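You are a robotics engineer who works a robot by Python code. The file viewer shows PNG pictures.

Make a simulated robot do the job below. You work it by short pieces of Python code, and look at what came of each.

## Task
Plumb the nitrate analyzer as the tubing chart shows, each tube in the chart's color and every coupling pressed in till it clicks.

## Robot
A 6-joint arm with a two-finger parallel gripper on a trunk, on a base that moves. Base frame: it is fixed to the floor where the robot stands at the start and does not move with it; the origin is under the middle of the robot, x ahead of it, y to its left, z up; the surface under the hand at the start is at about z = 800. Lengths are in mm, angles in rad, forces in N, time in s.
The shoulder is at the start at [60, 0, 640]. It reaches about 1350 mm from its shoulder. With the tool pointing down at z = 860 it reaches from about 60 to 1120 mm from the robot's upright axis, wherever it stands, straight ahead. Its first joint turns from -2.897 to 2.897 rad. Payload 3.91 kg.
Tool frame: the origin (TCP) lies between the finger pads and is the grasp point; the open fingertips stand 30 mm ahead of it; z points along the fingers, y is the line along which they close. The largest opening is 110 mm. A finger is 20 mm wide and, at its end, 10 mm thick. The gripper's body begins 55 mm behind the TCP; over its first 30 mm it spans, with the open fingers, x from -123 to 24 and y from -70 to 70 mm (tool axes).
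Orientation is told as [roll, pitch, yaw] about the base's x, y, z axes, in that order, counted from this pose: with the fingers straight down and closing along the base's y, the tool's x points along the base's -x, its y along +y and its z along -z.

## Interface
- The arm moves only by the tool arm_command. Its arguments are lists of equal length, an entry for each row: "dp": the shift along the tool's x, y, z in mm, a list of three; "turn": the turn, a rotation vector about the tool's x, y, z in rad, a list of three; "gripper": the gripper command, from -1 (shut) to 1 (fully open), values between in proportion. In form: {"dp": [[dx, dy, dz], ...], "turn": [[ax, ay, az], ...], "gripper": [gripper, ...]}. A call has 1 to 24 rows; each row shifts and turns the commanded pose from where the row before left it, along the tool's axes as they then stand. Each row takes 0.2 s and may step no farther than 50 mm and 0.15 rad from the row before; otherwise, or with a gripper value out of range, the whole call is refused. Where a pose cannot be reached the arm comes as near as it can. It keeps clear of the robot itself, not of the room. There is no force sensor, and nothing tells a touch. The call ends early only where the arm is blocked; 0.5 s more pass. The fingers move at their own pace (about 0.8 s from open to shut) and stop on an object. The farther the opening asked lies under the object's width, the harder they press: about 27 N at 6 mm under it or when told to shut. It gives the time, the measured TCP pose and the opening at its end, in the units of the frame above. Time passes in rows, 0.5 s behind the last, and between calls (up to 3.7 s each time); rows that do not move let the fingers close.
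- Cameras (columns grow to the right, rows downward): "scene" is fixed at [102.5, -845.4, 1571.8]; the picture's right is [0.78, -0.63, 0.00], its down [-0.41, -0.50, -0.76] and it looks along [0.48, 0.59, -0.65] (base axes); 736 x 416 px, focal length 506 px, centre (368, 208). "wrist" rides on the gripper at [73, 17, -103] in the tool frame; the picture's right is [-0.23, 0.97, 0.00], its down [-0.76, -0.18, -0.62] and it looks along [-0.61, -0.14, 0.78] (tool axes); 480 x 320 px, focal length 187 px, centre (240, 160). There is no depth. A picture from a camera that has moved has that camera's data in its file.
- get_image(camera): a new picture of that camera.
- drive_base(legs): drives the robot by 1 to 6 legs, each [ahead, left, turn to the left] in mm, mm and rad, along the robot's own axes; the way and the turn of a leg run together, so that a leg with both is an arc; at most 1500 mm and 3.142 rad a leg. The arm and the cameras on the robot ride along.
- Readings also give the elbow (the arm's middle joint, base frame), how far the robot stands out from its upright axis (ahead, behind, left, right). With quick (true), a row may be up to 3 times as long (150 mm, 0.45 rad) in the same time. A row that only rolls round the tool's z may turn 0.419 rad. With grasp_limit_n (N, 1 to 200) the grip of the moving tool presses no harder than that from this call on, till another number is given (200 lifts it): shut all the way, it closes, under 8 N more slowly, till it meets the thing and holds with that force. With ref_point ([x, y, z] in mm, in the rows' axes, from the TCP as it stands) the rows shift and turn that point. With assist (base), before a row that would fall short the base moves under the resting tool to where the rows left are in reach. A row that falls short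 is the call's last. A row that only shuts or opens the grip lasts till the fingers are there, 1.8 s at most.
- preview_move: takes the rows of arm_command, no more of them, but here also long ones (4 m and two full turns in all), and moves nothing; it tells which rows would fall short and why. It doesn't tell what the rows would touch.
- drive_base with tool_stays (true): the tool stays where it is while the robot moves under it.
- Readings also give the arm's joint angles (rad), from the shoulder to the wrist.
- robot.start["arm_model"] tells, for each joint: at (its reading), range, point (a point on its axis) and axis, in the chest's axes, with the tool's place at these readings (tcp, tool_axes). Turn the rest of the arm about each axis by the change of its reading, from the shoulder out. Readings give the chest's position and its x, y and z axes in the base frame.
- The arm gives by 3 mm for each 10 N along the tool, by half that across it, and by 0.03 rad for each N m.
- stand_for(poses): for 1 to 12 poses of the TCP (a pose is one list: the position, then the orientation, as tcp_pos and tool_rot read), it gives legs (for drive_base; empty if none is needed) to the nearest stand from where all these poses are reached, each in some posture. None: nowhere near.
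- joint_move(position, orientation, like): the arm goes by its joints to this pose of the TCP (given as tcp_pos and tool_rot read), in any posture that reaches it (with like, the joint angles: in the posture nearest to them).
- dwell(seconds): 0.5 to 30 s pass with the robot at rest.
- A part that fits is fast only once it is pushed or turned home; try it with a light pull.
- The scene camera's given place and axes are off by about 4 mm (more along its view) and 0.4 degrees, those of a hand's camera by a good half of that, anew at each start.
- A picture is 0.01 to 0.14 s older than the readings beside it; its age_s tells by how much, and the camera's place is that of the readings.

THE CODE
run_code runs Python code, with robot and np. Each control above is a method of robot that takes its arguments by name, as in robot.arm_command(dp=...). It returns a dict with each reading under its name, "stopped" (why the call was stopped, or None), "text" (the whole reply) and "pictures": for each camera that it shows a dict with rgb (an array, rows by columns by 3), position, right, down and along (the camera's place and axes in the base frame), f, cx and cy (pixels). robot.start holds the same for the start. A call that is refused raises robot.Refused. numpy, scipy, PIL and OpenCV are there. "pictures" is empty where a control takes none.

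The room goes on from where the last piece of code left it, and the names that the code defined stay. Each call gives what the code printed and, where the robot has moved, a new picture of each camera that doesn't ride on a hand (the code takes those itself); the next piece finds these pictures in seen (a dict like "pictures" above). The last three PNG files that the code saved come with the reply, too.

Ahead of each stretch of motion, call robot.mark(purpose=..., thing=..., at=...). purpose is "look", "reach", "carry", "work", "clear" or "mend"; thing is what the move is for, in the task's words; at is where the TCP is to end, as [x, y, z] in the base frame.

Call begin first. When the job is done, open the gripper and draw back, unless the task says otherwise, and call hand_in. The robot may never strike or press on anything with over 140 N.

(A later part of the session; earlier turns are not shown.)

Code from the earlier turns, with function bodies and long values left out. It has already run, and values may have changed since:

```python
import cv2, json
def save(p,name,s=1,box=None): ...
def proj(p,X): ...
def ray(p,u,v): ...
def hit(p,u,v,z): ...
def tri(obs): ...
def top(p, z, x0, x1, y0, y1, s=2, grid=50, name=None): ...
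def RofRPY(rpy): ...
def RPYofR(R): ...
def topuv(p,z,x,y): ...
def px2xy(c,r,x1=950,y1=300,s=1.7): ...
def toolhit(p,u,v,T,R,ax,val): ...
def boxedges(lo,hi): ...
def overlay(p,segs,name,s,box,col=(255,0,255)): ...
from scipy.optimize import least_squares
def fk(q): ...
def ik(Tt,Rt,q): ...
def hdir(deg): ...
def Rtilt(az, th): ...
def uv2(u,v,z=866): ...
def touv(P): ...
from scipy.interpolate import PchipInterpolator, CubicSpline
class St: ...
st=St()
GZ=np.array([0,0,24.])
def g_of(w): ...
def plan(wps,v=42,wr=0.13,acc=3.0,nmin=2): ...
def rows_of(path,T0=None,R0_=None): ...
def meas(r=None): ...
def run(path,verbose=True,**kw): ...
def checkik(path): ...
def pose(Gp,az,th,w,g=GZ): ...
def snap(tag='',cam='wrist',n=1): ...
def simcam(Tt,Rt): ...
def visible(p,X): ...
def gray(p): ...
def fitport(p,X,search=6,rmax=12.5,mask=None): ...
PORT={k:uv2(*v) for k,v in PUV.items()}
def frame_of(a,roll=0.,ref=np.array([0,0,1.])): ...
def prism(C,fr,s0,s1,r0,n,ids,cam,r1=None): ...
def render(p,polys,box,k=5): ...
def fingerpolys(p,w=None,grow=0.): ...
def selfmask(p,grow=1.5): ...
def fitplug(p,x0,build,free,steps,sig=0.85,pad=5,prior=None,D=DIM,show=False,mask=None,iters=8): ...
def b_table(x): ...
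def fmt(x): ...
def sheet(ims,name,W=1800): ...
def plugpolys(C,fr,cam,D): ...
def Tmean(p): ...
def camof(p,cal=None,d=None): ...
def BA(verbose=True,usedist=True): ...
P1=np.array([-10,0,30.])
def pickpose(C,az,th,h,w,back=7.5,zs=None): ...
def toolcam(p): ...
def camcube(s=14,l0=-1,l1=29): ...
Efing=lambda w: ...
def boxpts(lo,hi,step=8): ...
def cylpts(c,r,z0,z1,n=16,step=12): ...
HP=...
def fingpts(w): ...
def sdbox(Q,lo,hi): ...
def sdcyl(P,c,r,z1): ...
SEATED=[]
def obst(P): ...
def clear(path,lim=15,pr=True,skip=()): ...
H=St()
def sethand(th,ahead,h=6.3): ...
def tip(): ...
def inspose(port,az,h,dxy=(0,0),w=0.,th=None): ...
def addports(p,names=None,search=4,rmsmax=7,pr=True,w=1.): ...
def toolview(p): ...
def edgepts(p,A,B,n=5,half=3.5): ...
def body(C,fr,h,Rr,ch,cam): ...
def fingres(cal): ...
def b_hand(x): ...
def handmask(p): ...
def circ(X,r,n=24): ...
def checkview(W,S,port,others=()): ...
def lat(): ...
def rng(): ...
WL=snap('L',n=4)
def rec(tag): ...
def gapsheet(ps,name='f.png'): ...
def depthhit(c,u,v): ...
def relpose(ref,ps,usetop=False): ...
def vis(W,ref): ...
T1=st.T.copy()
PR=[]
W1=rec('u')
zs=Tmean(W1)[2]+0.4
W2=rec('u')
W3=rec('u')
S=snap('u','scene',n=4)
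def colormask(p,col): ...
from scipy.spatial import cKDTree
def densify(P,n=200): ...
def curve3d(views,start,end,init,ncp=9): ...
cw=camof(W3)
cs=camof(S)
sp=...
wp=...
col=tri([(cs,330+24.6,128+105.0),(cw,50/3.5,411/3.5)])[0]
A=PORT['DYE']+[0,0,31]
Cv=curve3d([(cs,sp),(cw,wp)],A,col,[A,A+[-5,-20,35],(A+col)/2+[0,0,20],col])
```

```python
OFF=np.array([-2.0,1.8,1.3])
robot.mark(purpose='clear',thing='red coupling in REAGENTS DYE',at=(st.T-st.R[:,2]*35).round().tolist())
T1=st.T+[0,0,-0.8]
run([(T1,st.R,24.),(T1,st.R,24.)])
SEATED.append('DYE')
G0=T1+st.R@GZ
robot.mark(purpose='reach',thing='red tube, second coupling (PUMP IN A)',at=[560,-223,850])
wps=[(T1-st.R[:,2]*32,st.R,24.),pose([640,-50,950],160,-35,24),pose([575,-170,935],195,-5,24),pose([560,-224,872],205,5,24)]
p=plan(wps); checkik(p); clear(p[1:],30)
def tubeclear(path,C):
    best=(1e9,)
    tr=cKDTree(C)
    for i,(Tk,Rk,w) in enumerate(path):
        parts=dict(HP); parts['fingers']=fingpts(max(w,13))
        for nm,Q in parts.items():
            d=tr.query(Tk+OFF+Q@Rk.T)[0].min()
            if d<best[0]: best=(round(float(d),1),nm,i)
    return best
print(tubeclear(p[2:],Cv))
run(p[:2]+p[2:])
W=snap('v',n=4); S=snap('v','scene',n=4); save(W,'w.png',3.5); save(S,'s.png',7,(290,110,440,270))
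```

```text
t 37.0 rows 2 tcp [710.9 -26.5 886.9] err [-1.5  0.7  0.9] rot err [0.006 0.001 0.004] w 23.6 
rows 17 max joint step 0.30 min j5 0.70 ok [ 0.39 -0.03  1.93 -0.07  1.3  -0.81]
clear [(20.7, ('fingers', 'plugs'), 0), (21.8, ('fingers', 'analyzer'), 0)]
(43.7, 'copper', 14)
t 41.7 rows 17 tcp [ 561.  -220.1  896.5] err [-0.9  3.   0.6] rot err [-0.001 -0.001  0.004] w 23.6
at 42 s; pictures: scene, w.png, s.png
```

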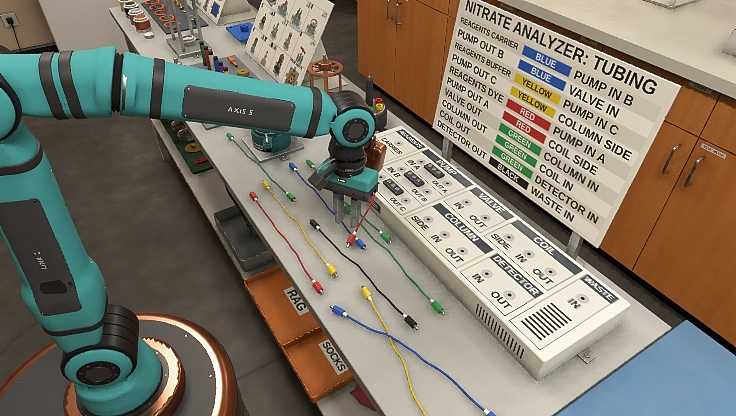

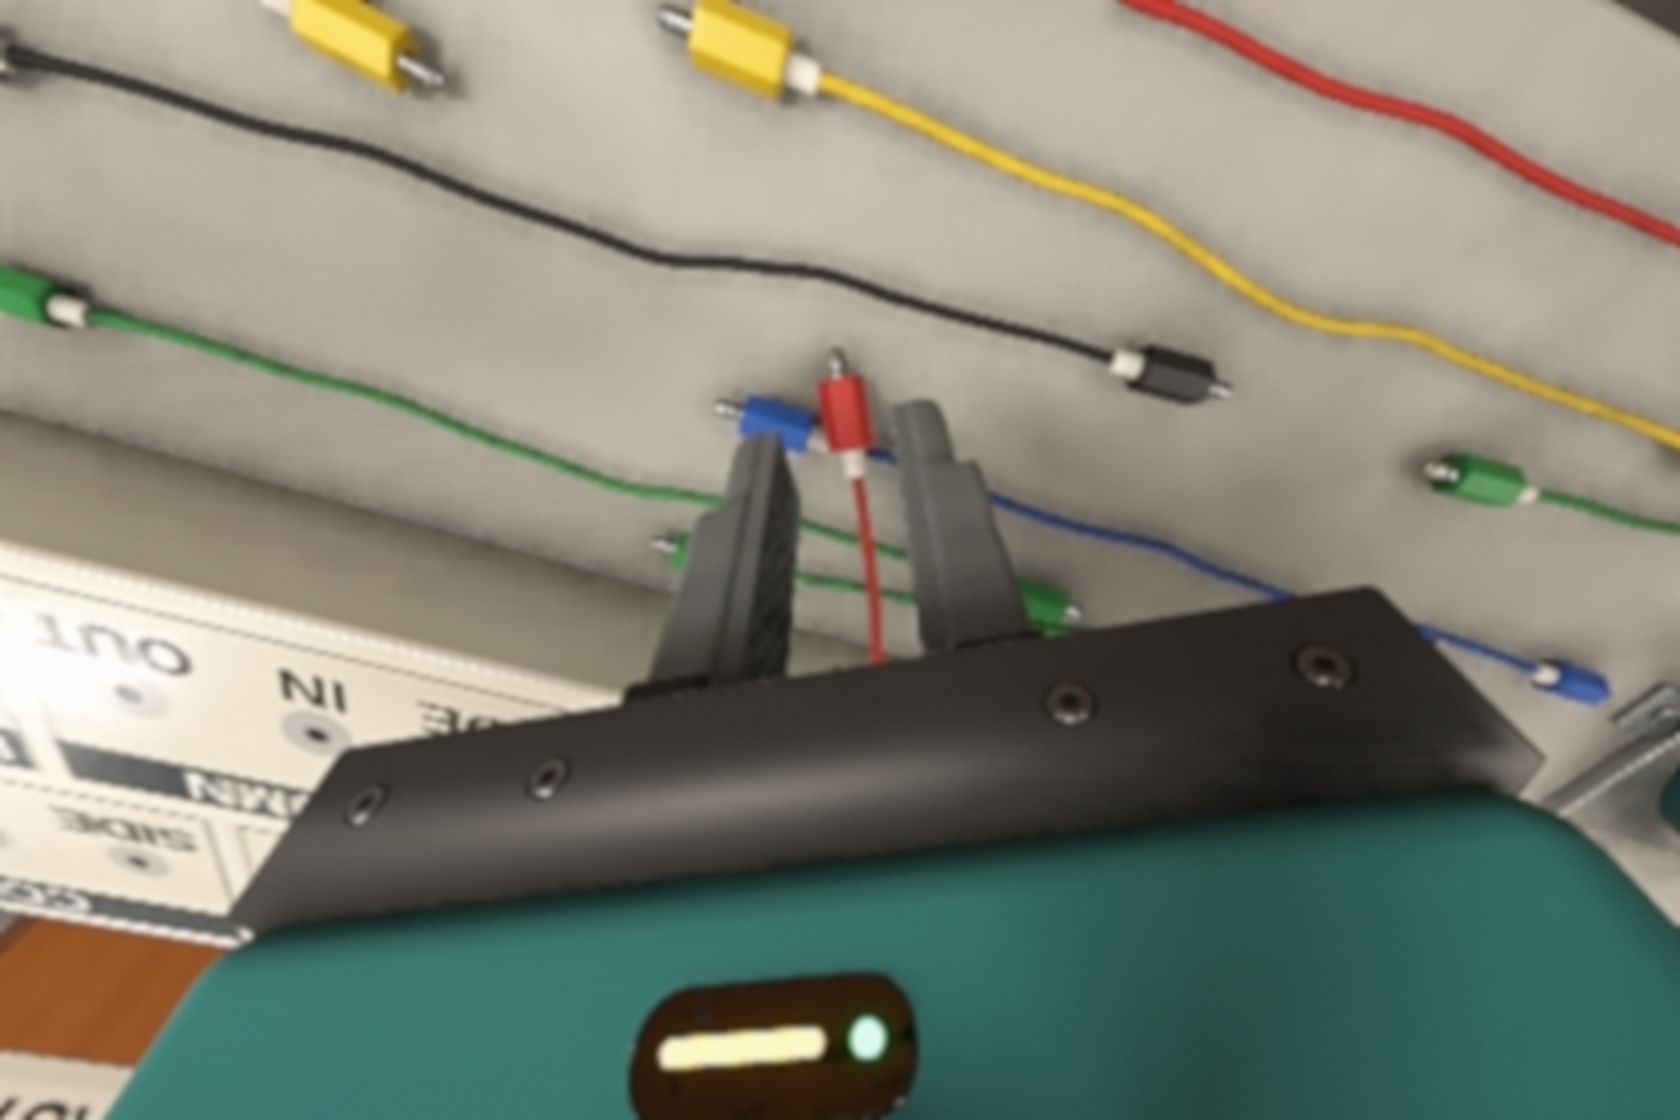

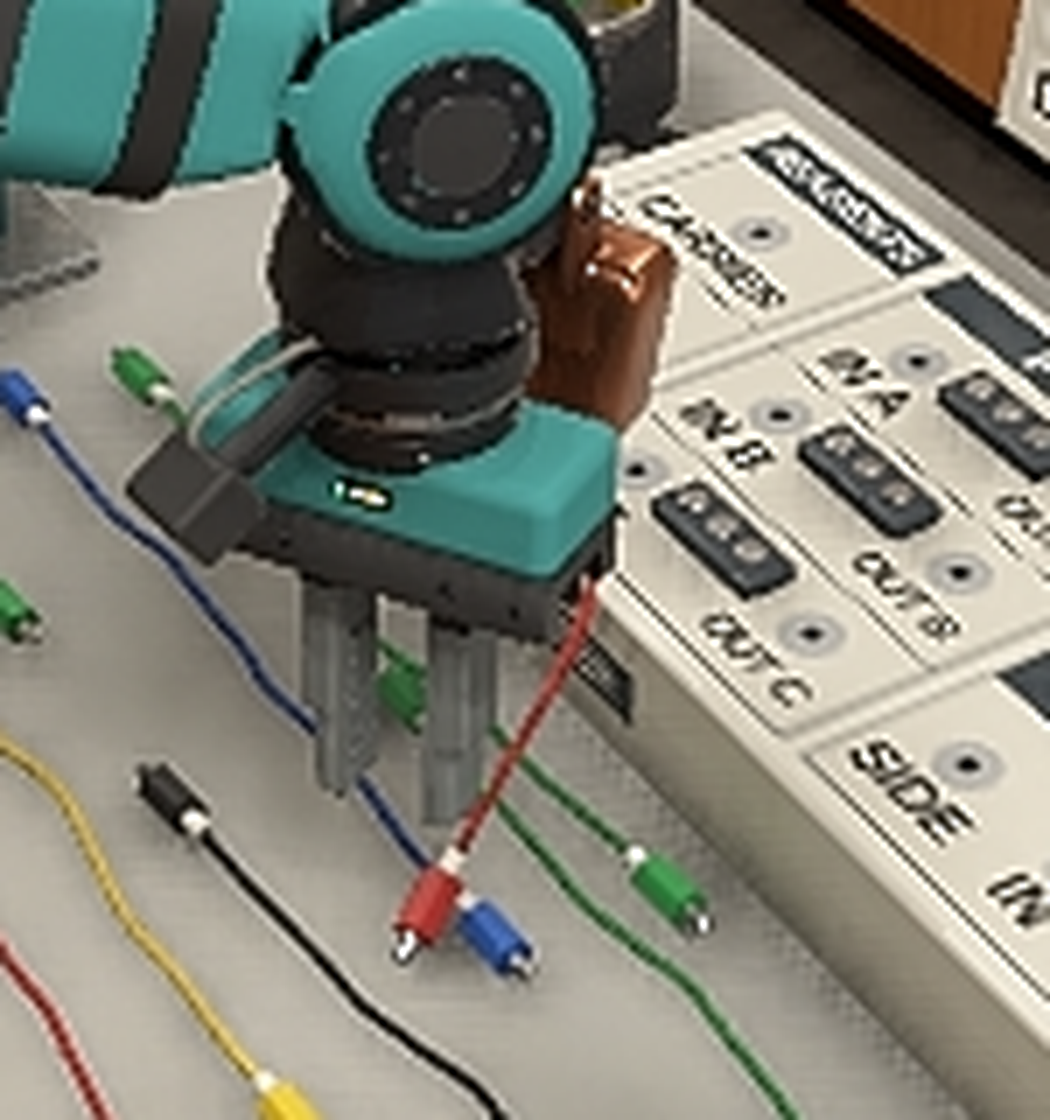

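```python
def fitmulti(views,x0,build,free,steps,prior=None,iters=12,show=True):
    """views: list of (cam, sig, pad, mask or None, weight)"""
    x=dict(x0); k=5
    for it in range(iters):
        Ht=np.zeros((len(free),)*2); gt=np.zeros(len(free)); ims=[]; rms=[]
        for p,sig,pad,mask,wv in views:
            cam=p['position']; img=p['rgb'].astype(float)
            C,fr,D_=build(x); ends=proj(p,np.array([C+fr[0]*s+fr[1]*a+fr[2]*b for s in (-26,22) for a in (-9,9) for b in (-9,9)]))
            box=np.r_[np.maximum(np.floor(ends.min(0))-pad,0),np.minimum(np.ceil(ends.max(0))+pad,img.shape[1::-1])].astype(int)
            sub=img[box[1]:box[3],box[0]:box[2]]; h,w=sub.shape[:2]; sm=(selfmask(p) if mask is None else mask)[box[1]:box[3],box[0]:box[2]]
            def layers(x):
                C,fr,D_=build(x); im=render(p,plugpolys(C,fr,cam,D_),box,k)
                return np.stack([cv2.resize(cv2.GaussianBlur((im==i).astype(np.float32),(0,0),sig*k),(w,h),interpolation=cv2.INTER_AREA) for i in range(1,11)],-1)
            YY,XX=np.mgrid[:h,:w]; L=layers(x); core=L[...,:9].sum(-1)>0.3
            m=(cv2.dilate(core.astype(np.uint8),cv2.getStructuringElement(cv2.MORPH_ELLIPSE,(2*pad-1,)*2))>0)&~sm
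            def basis(L):
                al=L.sum(-1); bg=1-al; sh=cv2.GaussianBlur(al,(0,0),pad*1.0)
                return np.concatenate([L,np.stack([bg,bg*sh,bg*(XX/w-.5),bg*(YY/h-.5)],-1)],-1)[m]
            B=basis(L); Y=sub[m]; lam=np.zeros((8,B.shape[1]))
            for i in range(7): lam[i,:7]=-1/7.; lam[i,i]+=1
            lam*=0.6; wt=np.ones(len(Y))
            for _ in range(3):
                Bw=B*wt[:,None]; N=Bw.T@Bw+lam.T@lam+1e-4*np.eye(B.shape[1]); co=np.linalg.solve(N,Bw.T@(Y*wt[:,None])); r=Y-B@co
                wt=1/np.sqrt(1+(r**2).mean(1)/20**2)
            J=[]
            for f,s_ in zip(free,steps):
                xa=dict(x); xb=dict(x); xa[f]+=s_; xb[f]-=s_
                d=((basis(layers(xa))-basis(layers(xb)))@co/(2*s_))*wt[:,None]; d=d-Bw@np.linalg.solve(N,Bw.T@d); J.append(d.ravel())
            J=np.array(J).T; rw=(r*wt[:,None]).ravel(); s2=(rw**2).mean()*12/wv**2; Ht+=J.T@J/s2; gt+=J.T@rw/s2; rms.append(np.sqrt((r**2).mean()))
            mod=sub.copy(); mod[m]=B@co; sc=8 if p['cam']=='wrist' else 14; ims.append(cv2.resize(np.clip(np.concatenate([sub,mod],1),0,255).astype(np.uint8),None,fx=sc,fy=sc,interpolation=cv2.INTER_CUBIC))
        for i,f in enumerate(free):
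            if prior and f in prior: Ht[i,i]+=1/prior[f][1]**2; gt[i]+=(prior[f][0]-x[f])/prior[f][1]**2
        dx=np.linalg.solve(Ht+np.diag(np.diag(Ht))*0.003+1e-6*np.eye(len(free)),gt); dx=dx/max(1,np.abs(dx/np.array(steps)).max()/5)
        for f,d in zip(free,dx): x[f]+=d
        if np.abs(dx/np.array(steps)).max()<0.08: break
    x['rms']=np.array(rms); x['sd']=np.sqrt(np.diag(np.linalg.inv(Ht+1e-9*np.eye(len(free))))); x['img']=ims
    return x
def othercolors(p,col):
    m=np.zeros(p['rgb'].shape[:2],bool)
    for c in ('red','blue','green','yellow'):
        if c!=col: m|=colormask(p,c)>0.06
    return cv2.dilate(m.astype(np.uint8),np.ones((2,2),np.uint8))>0
addports(W,['CIN','COUT','KSIDE'])
BA()
cw,cs=camof(W),camof(S)
x=fitmulti([(cw,.85,4,selfmask(cw)|othercolors(W,'red'),1),(cs,.4,3,othercolors(S,'red'),1)],dict(x=571.8,y=-217.6,z=809.7,az=205.,el=-18.,roll=0.),b_table,['x','y','z','az','el','roll'],[.3,.3,.4,1.5,1.5,5])
print(fmt(x)); xr=x
xb=fitmulti([(cw,.85,4,selfmask(cw)|othercolors(W,'blue'),1),(cs,.4,3,othercolors(S,'blue'),1)],dict(x=580,y=-240,z=806.3,az=-94.,el=0.,roll=0.),b_table,['x','y','z','az'],[.3,.3,.4,1.5]); print(fmt(xb))
sheet(x['img']+xb['img'],'f.png')
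for px,az in (((1175,372),85),((742,48),-97),((1488,478),-91)):
    X=hit(cw,px[0]/3.5,px[1]/3.5,806.2); y_=fitmulti([(cw,.85,4,None,1),(cs,.4,3,None,1)],dict(x=X[0],y=X[1],z=806.2,az=az),b_table,['x','y','z','az'],[.3,.3,.4,1.5]); print(fmt(y_))
```

```text
COUT [ 40.24 200.37] e [3.47 3.18] rms 7.5 [253.  11. -43.] [2.8 8.  1.6] False
KSIDE [ 39.62 246.29] e [0.15 1.04] rms 2.1 [224. -98. -26.] [ 3.4 10.5  0.7] True
{'dc': array([-0.924, -1.244,  2.658]), 'dr': array([-0.001,  0.002, -0.   ]), 'sc': array([ 2.963, -3.157, -2.427]), 'sr': array([-0.004,  0.   ,  0.004]), 'ztop': np.float64(859.8069), 'zpl': np.float64(805.6579)} sd [0.355 0.237 0.529 0.001 0.002 0.002 1.863 1.307 1.76  0.001 0.002 0.002 0.62  0.725] cost 52 81
C wrist 1 rms 0.05 [-0.2  0.2  0.   0.2  0.2  0.1]
D wrist 1 rms 0.08 [ 0.6  0.  -0.1  0.  -0.3 -0.1]
v wrist 1 rms 0.02 [-0.2 -0.1 -0.2  0.5  0.7 -1.2]
start scene 30 rms 0.22 
{'x': 571.07, 'y': -219.9, 'z': 809.06, 'az': 205.9, 'el': -28.43, 'roll': 13.04, 'rms': [15.52, 35.61], 'sd': [0.28, 0.14, 0.47, 0.51, 2.31, 2.55]}
{'x': 580.09, 'y': -239.64, 'z': 804.88, 'az': -95.84, 'el': 0.0, 'roll': 0.0, 'rms': [14.1, 21.67], 'sd': [0.29, 0.18, 0.49, 0.87]}
{'x': 538.77, 'y': -125.42, 'z': 803.99, 'az': 87.78, 'rms': [10.92, 25.43], 'sd': [0.06, 0.13, 0.23, 0.23]}
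{'x': 487.44, 'y': -262.99, 'z': 804.84, 'az': -96.91, 'rms': [14.13, 20.63], 'sd': [0.05, 0.08, 0.28, 0.25]}
{'x': 549.14, 'y': -10.36, 'z': 803.2, 'az': -90.64, 'rms': [11.9, 17.24], 'sd': [0.09, 0.29, 0.27, 0.26]}
at 42 s; pictures: f.png
```

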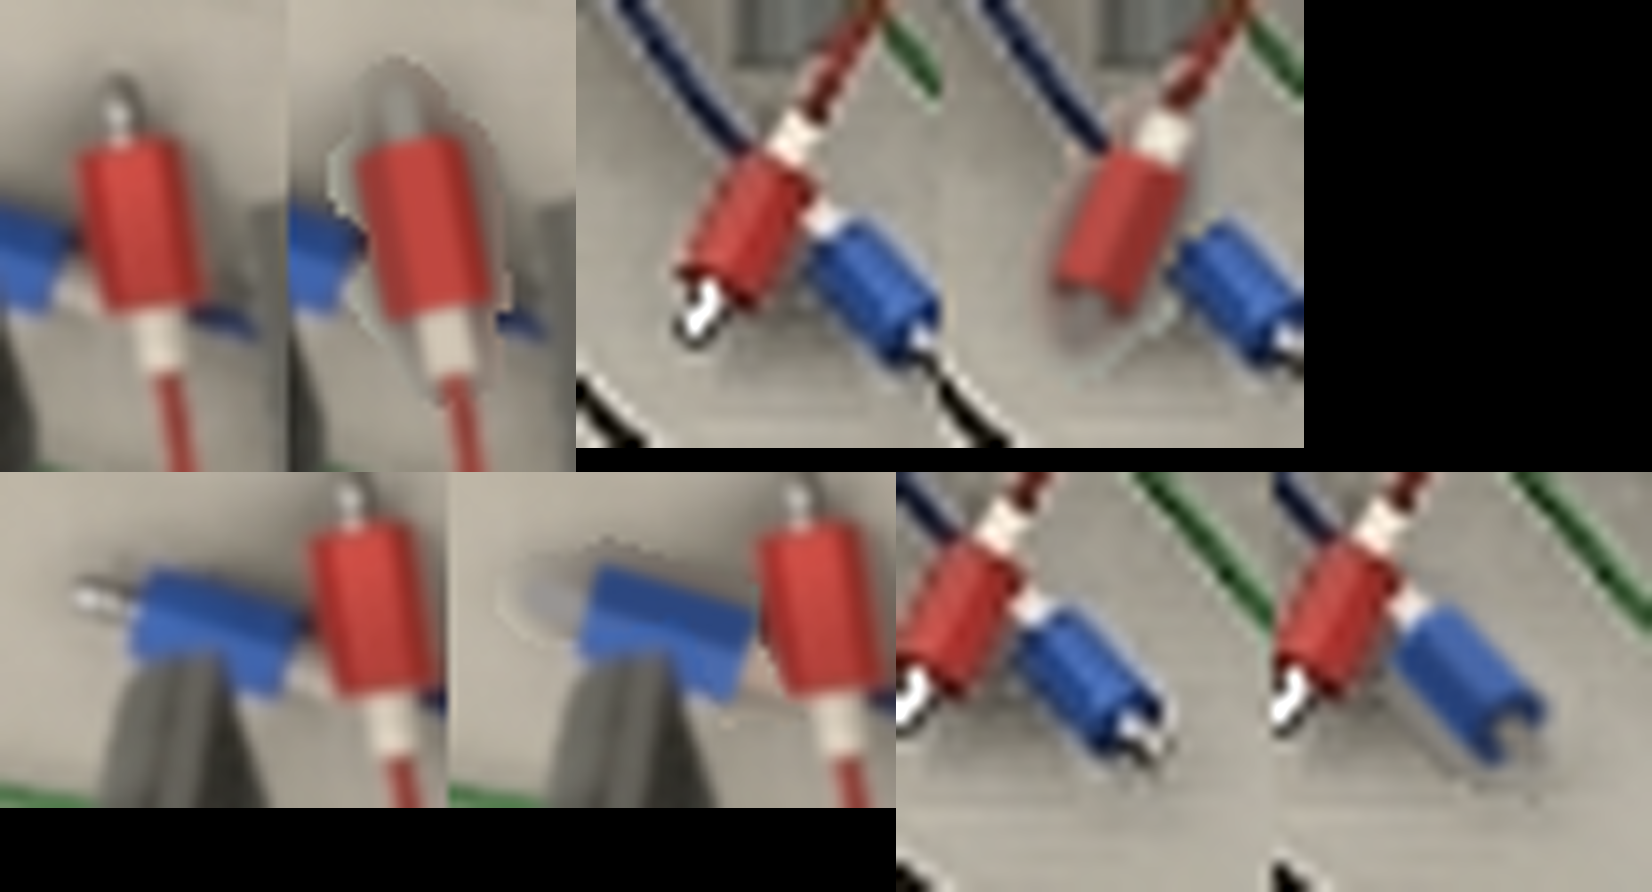

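```python
def zoom(p,X,r=16,s=25,segs=()):
    ctr=proj(p,X); box=(int(ctr[0]-r),int(ctr[1]-r),int(ctr[0]+r),int(ctr[1]+r)); im=overlay(p,list(segs),None,s,box); print('box',box,s); return im
Xc=np.array([571,-219.9,809.])
sheet([zoom(cw,Xc,22,20),zoom(cs,Xc,13,34)],'f.png')
for el in (-15,-20,-25,-30):
    y_=fitmulti([(cw,.85,4,selfmask(cw)|othercolors(W,'red'),1),(cs,.4,3,othercolors(S,'red'),1)],dict(xr,el=el),b_table,['x','y','z','az'],[.3,.3,.4,1.5]); print(fmt(y_))
for th in (5,8,10,12):
    q=pose(np.array([579,-216,809.])-OFF,206,th,20,P1); print(th,end=' '); clear([q],20); print(tubeclear([q],Cv))
```

```text
box (219, 97, 263, 141) 20
box (338, 226, 364, 252) 34
{'x': 569.4, 'y': -220.59, 'z': 810.56, 'az': 205.33, 'el': -15.0, 'roll': 13.04, 'rms': [16.11, 32.52], 'sd': [0.24, 0.12, 0.46, 0.43]}
{'x': 570.28, 'y': -220.28, 'z': 809.29, 'az': 205.51, 'el': -20.0, 'roll': 13.04, 'rms': [15.88, 35.24], 'sd': [0.23, 0.12, 0.44, 0.45]}
{'x': 570.87, 'y': -219.98, 'z': 809.14, 'az': 205.73, 'el': -25.0, 'roll': 13.04, 'rms': [15.56, 35.34], 'sd': [0.25, 0.12, 0.52, 0.46]}
{'x': 572.09, 'y': -219.63, 'z': 806.98, 'az': 206.06, 'el': -30.0, 'roll': 13.04, 'rms': [15.07, 36.24], 'sd': [0.26, 0.12, 0.56, 0.47]}
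5 clear [(9.3, ('fingers', 'table'), 0), (13.4, ('copper', 'blocks'), 0), (17.0, ('copper', 'analyzer'), 0)]
(1.5, 'copper', 0)
8 clear [(7.1, ('copper', 'blocks'), 0), (9.3, ('fingers', 'table'), 0), (10.6, ('copper', 'analyzer'), 0)]
(3.4, 'copper', 0)
10 clear [(2.8, ('copper', 'blocks'), 0), (6.2, ('copper', 'analyzer'), 0), (9.3, ('fingers', 'table'), 0)]
(1.7, 'copper', 0)
12 clear [(-1.5, ('copper', 'blocks'), 0), (1.8, ('copper', 'analyzer'), 0), (9.3, ('fingers', 'table'), 0)]
(2.2, 'copper', 0)
at 42 s; pictures: f.png
```

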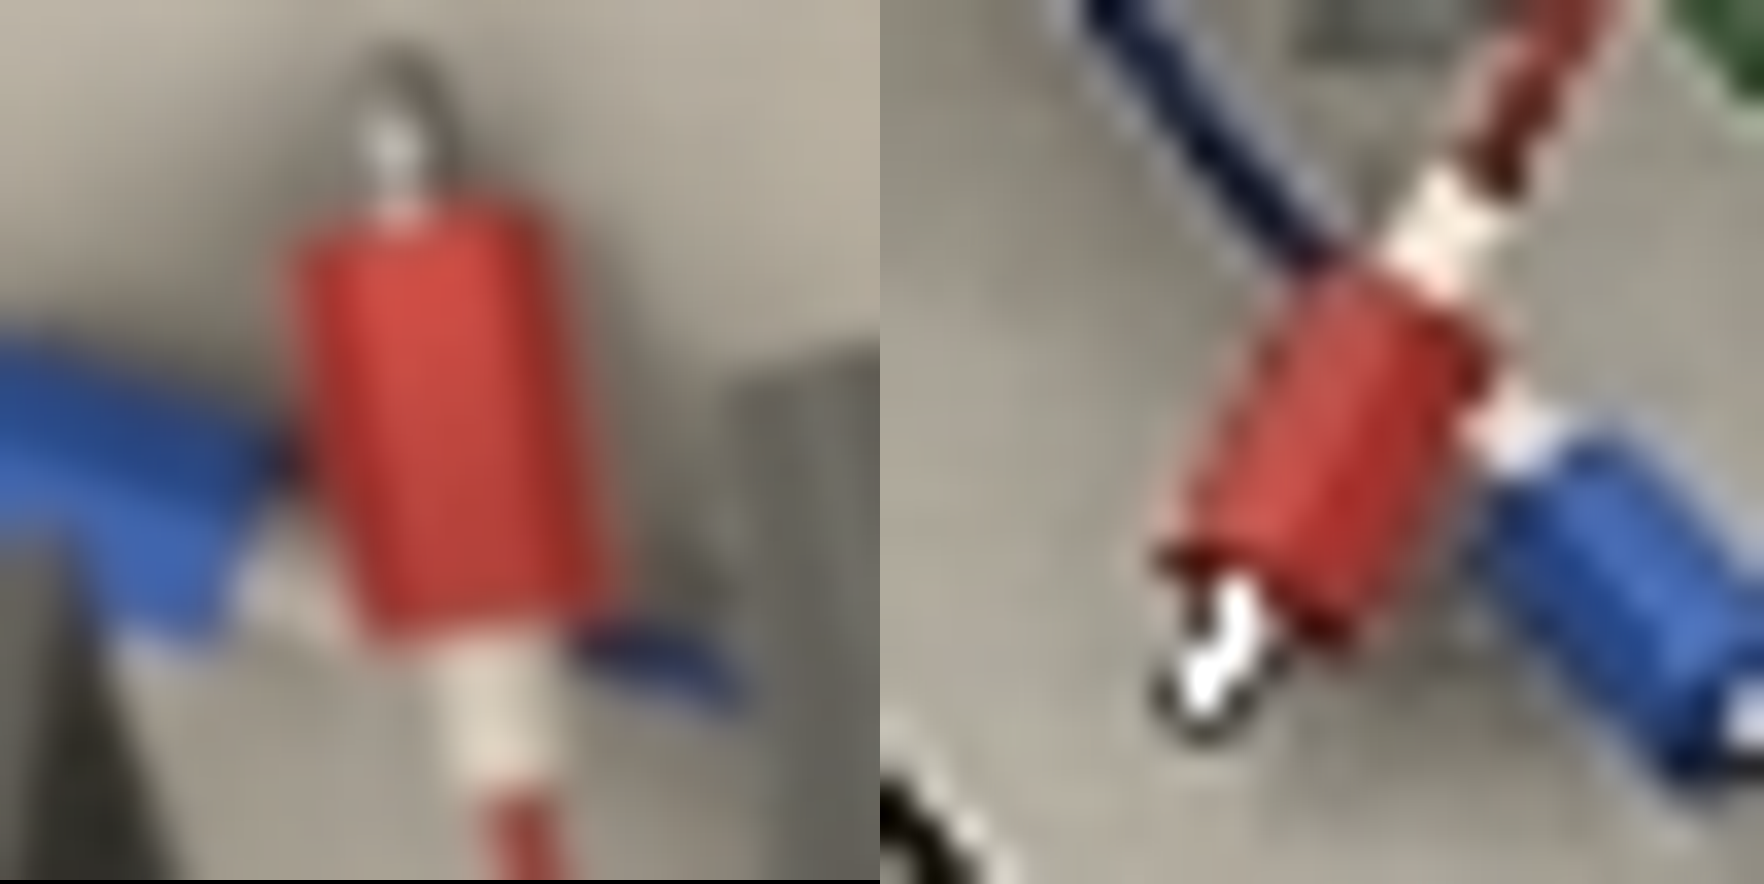

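```python
OFF=Tmean(W)-st.T; OFF[2]=1.7; print(OFF)
Pf=np.array([578.8,-216.0,806.8]); a=hdir(206)
robot.mark(purpose='reach',thing='red tube, second coupling (PUMP IN A)',at=pose(Pf,206,8,24,P1)[0].round().tolist())
p=plan([pose(Pf+a*24+[0,0,16]-OFF,206,1,24,P1),pose(Pf+a*20+[0,0,1]-OFF,206,2,24,P1),pose(Pf+a*10-OFF,206,4,24,P1),pose(Pf-OFF,206,8,24,P1)],v=12,wr=0.05); checkik(p); clear(p,10)
print([ (q[0]+q[1]@P1+OFF).round().tolist() for q in p])
run(p)
W=snap('w',n=4); S=snap('w','scene',n=4); cw,cs=camof(W),camof(S)
save(W,'w.png',8,(170,70,330,200)); save(S,'s.png',9,(300,150,420,270))
```

```text
[-0.994  2.639  1.7  ]
rows 10 max joint step 0.04 min j5 1.15 ok [ 0.37  0.03  1.98 -0.11  1.23 -0.78]
clear [(4.9, ('copper', 'blocks'), 9), (6.9, ('fingers', 'table'), 7), (8.4, ('copper', 'analyzer'), 9)]
[[566.0, -218.0, 864.0], [563.0, -221.0, 859.0], [560.0, -224.0, 849.0], [558.0, -226.0, 837.0], [557.0, -227.0, 825.0], [558.0, -226.0, 813.0], [566.0, -222.0, 807.0], [574.0, -218.0, 807.0], [578.0, -217.0, 807.0], [579.0, -216.0, 807.0]]
t 44.1 rows 10 tcp [ 572.2 -217.6  836.9] err [-2.4  3.5  0.7] rot err [ 0.001 -0.005 -0.002] w 23.6
at 44 s; pictures: scene, w.png, s.png
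```

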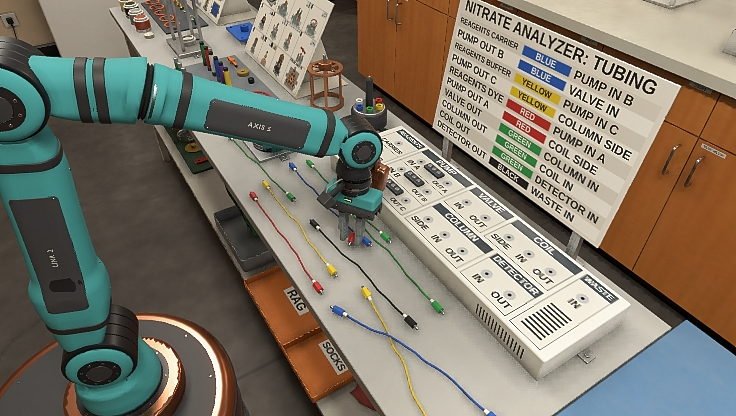

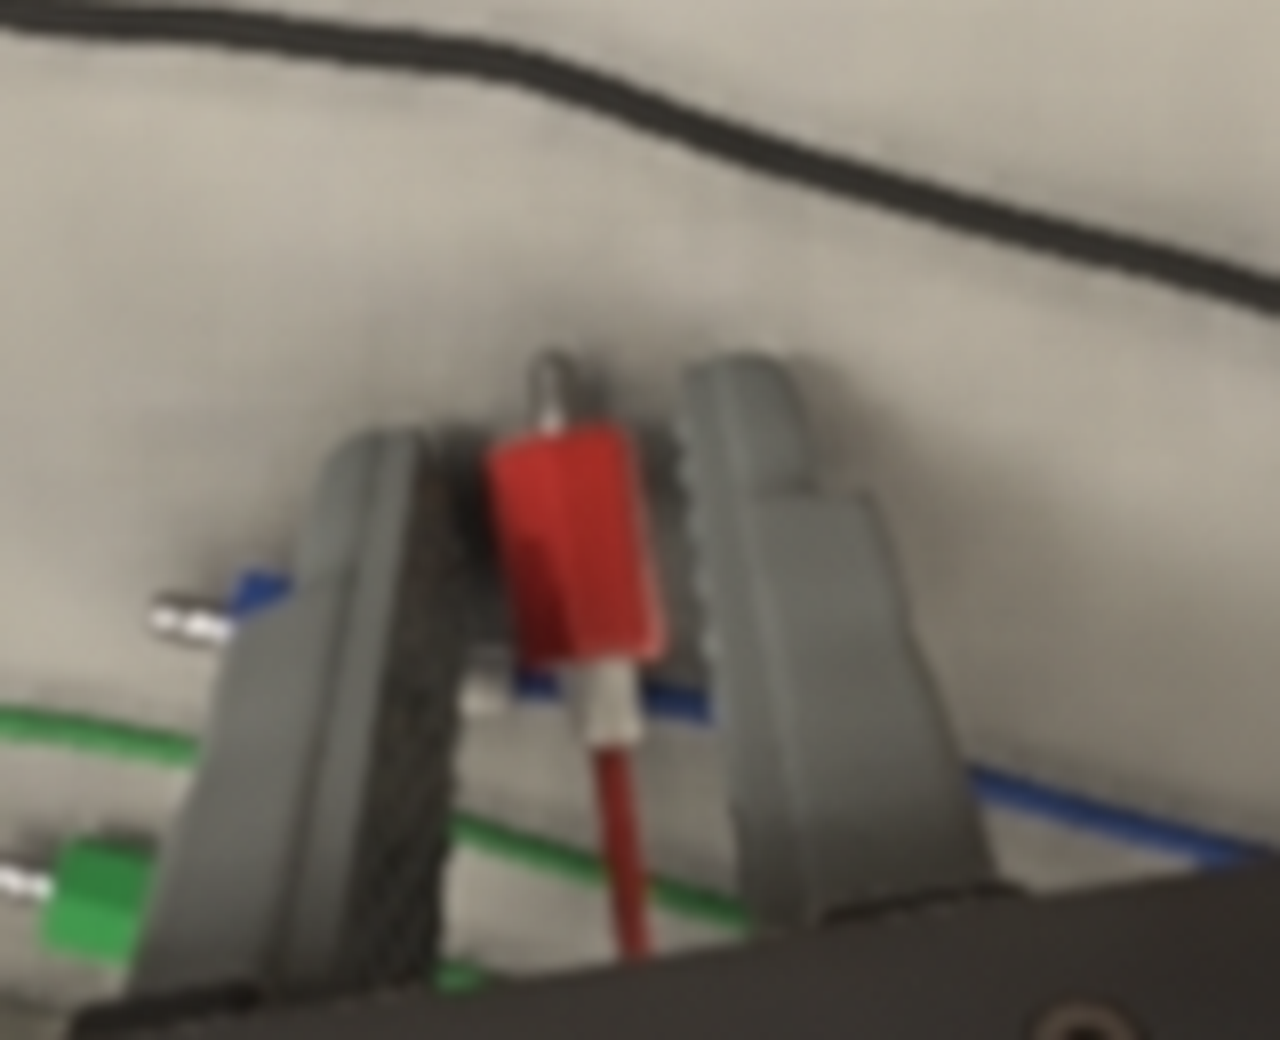

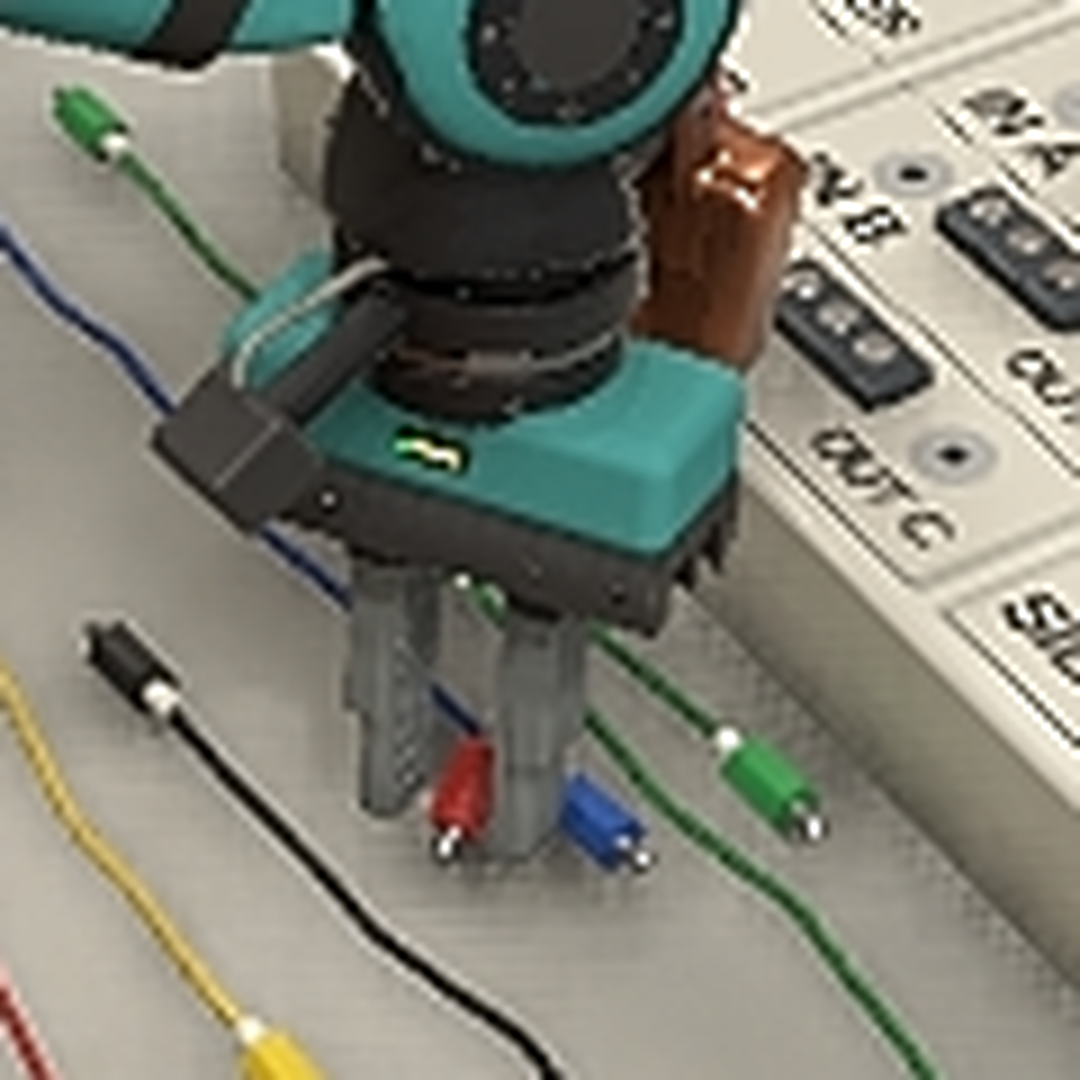

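```python
def intool(x,c):
    C,fr,_=b_table(x); Ct=c['R'].T@(C-c['T']); a=c['R'].T@fr[0]; th=np.degrees(np.arctan2(a[2],a[0])); t=np.radians(th); d=Ct-P1
    return dict(s=d@[np.cos(t),0,np.sin(t)],h=-d@[-np.sin(t),0,np.cos(t)],y=Ct[1],th=th,yaw=np.degrees(a[1]))
sm=othercolors(S,'red'); sm[:,355:]=True
for el in (-10,-15,-20,-25):
    x=fitmulti([(cw,.85,4,selfmask(cw)|othercolors(W,'red'),1),(cs,.4,3,sm,1)],dict(x=574,y=-218.5,z=809.,az=206.,el=el,roll=25.),b_table,['x','y','z','az','roll'],[.3,.3,.4,1.5,5]); print(fmt(x),fmt(intool(x,cw)))
x=fitmulti([(cw,.85,4,selfmask(cw)|othercolors(W,'red'),1),(cs,.4,3,sm,1)],x,b_table,['x','y','z','az','roll','el'],[.3,.3,.4,1.5,5,2]); print(fmt(x),fmt(intool(x,cw)))
sheet(x['img'],'f.png'); print(cw['T']+cw['R']@P1)
```

```text
{'x': 570.19, 'y': -220.11, 'z': 816.74, 'az': 209.13, 'el': -10.0, 'roll': 11.58, 'rms': [17.29, 30.44], 'sd': [0.33, 0.13, 0.66, 0.44, 1.76]} {'s': 6.24, 'h': 12.31, 'y': -0.6, 'th': 17.75, 'yaw': -3.16}
{'x': 571.36, 'y': -219.83, 'z': 814.6, 'az': 209.51, 'el': -15.0, 'roll': 11.39, 'rms': [17.46, 29.42], 'sd': [0.31, 0.13, 0.57, 0.43, 1.87]} {'s': 4.57, 'h': 10.43, 'y': -0.86, 'th': 22.77, 'yaw': -3.46}
{'x': 572.35, 'y': -219.52, 'z': 813.22, 'az': 209.81, 'el': -20.0, 'roll': 10.11, 'rms': [17.54, 29.38], 'sd': [0.33, 0.12, 0.65, 0.46, 1.96]} {'s': 3.14, 'h': 9.14, 'y': -1.01, 'th': 27.78, 'yaw': -3.65}
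{'x': 572.79, 'y': -219.35, 'z': 813.03, 'az': 210.23, 'el': -25.0, 'roll': 10.67, 'rms': [17.66, 29.47], 'sd': [0.4, 0.13, 0.8, 0.48, 1.97]} {'s': 1.99, 'h': 9.01, 'y': -1.05, 'th': 32.8, 'yaw': -3.89}
{'x': 572.52, 'y': -219.75, 'z': 815.13, 'az': 211.11, 'el': -30.32, 'roll': 8.07, 'rms': [16.72, 29.81], 'sd': [0.38, 0.15, 0.75, 0.7, 2.02, 2.35]} {'s': 0.43, 'h': 11.18, 'y': -1.29, 'th': 38.16, 'yaw': -4.46}
[ 577.383 -215.96   805.708]
at 44 s; pictures: f.png
```

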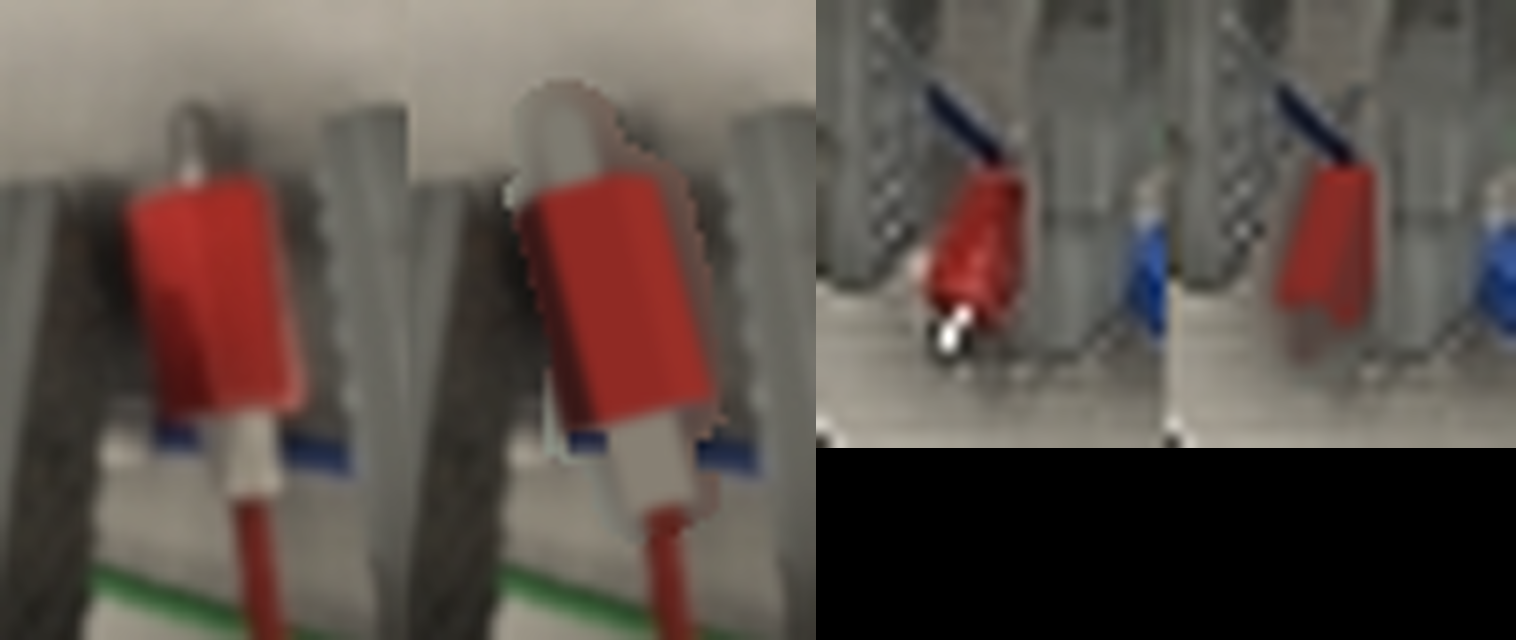

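```python
T1=st.T.copy(); d=np.array([6.6,3.0,1.6])
run([(T1+d*.5,st.R,24.),(T1+d,st.R,24.)])
W=snap('x',n=4); S=snap('x','scene',n=4); cw,cs=camof(W),camof(S)
def handzoom(W,name=None,segs=(),s=14): return overlay(toolview(W),list(segs),name,s,(212,92,272,172))
def plugsegs():
    t=H.c+H.a*20; e=H.c-H.a*19.7; y=np.array([0,1.,0]); up=-H.dn
    return [(t,e),(t-2*y,t+2*y),(e-3.4*y,e+3.4*y)]+[(H.c+H.a*s_-7*y,H.c+H.a*s_+7*y) for s_ in (11,-11)]
sethand(27,9.2,5)
sheet([handzoom(W,None,plugsegs()),zoom(cs,[573,-218,812],20,28)],'f.png',2000); print(cw['T']+cw['R']@P1)
```

```text
t 44.9 rows 2 tcp [ 579.6 -217.7  838.7] err [-1.6  0.4  0.9] rot err [ 0.002 -0.001 -0.001] w 23.6 
box (332, 217, 372, 257) 28
[ 584.667 -215.043  807.236]
at 45 s; pictures: scene, f.png
```

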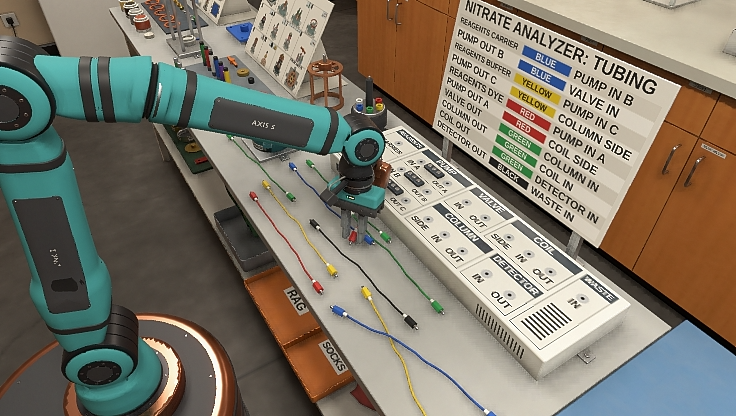

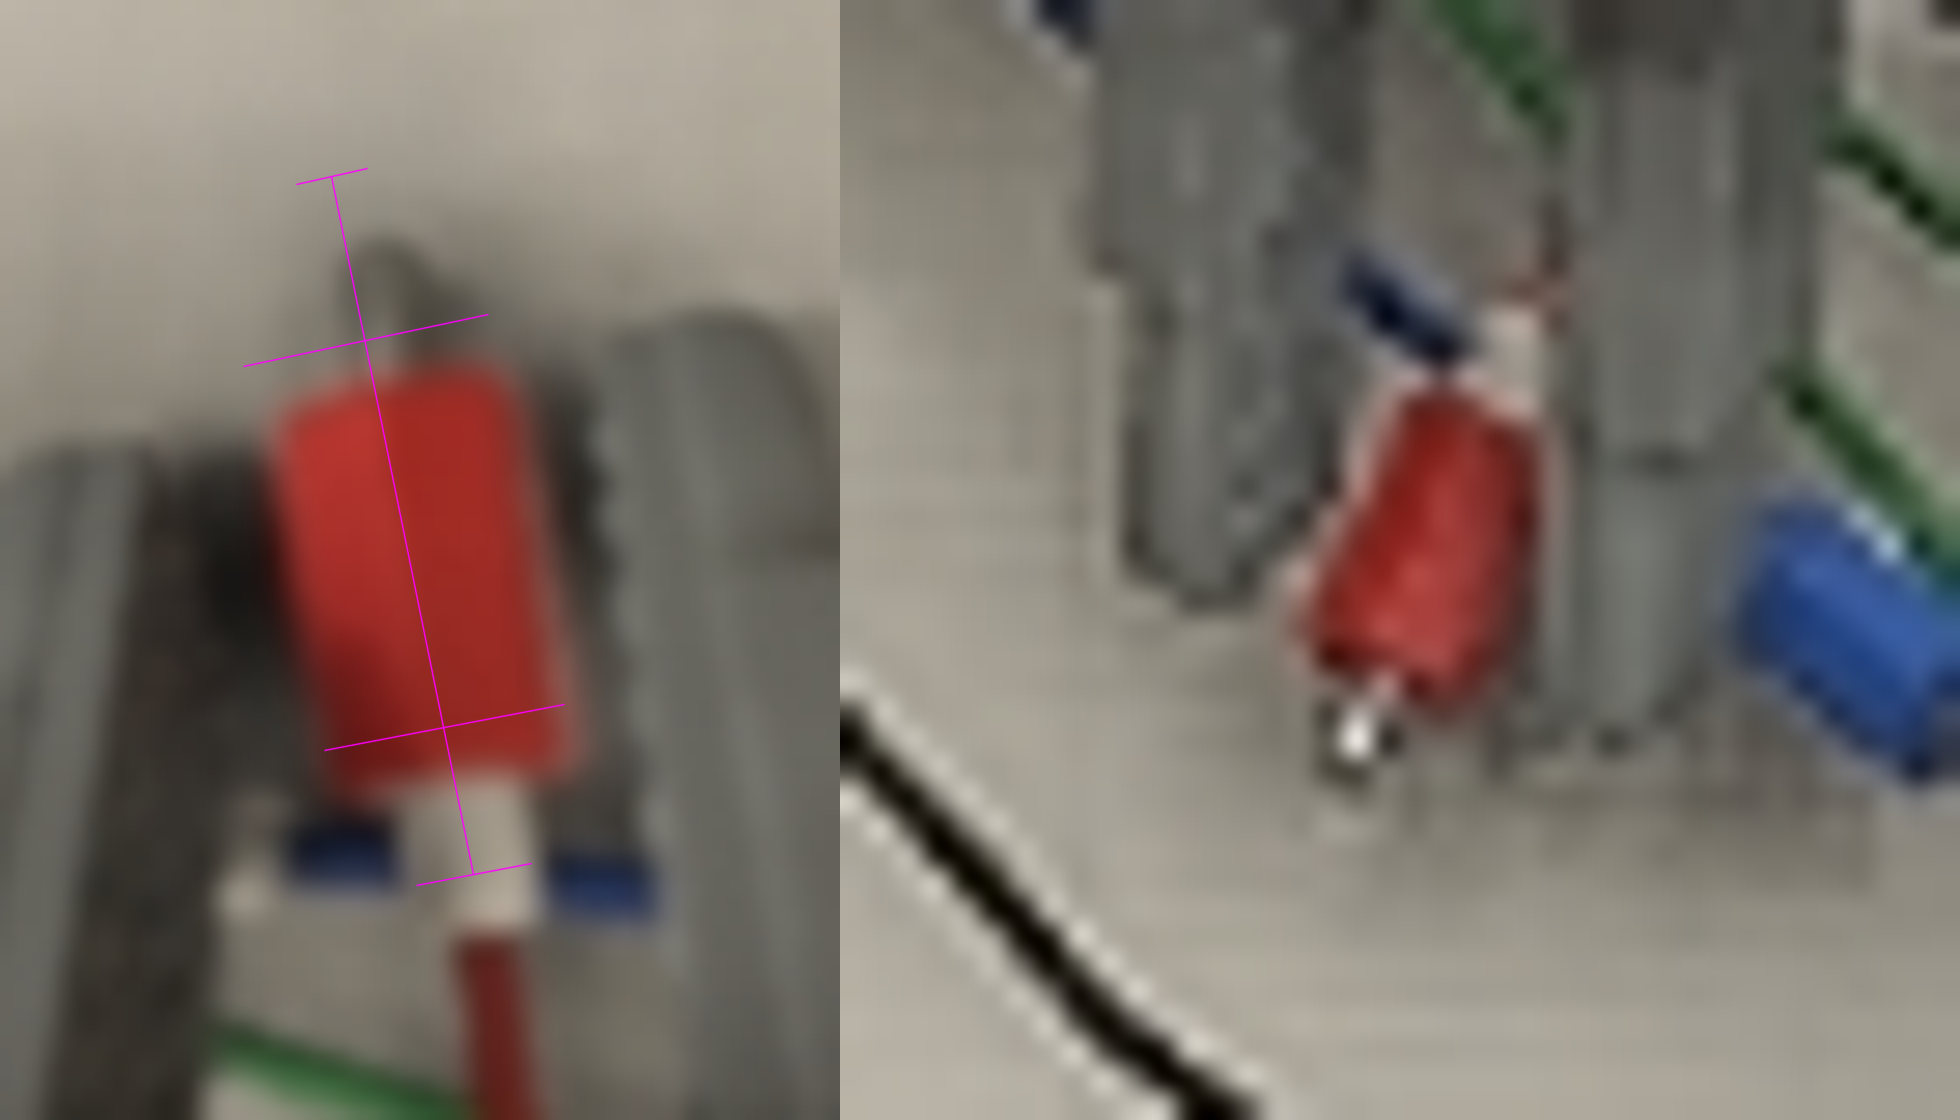

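```python
T1=st.T.copy(); d=np.array([4.7,2.3,-0.6]); clear([(T1+d,st.R,24.)],10)
run([(T1+d*.6,st.R,24.),(T1+d,st.R,24.)])
W=snap('x2',n=4); i1=handzoom(W,None,plugsegs())
run([(st.T,st.R,0.),(st.T,st.R,0.)])
W=snap('y',n=4); S=snap('y','scene',n=4); cw,cs=camof(W),camof(S)
sheet([i1,handzoom(W,None,plugsegs())],'f.png',2000); print(cw['T']+cw['R']@P1)
```

```text
clear [(3.4, ('copper', 'blocks'), 0), (8.1, ('fingers', 'table'), 0), (9.4, ('copper', 'analyzer'), 0)]
t 45.9 rows 2 tcp [ 582.8 -216.7  838.9] err [-3.1 -0.9  1.7] rot err [ 0.002 -0.006  0.001] w 23.6 
t 46.7 rows 2 tcp [ 583.1 -216.7  838.7] err [-2.8 -0.9  1.5] rot err [ 0.002 -0.009  0.001] w 12.2 
[ 589.068 -213.309  807.308]
at 47 s; pictures: scene, f.png
```

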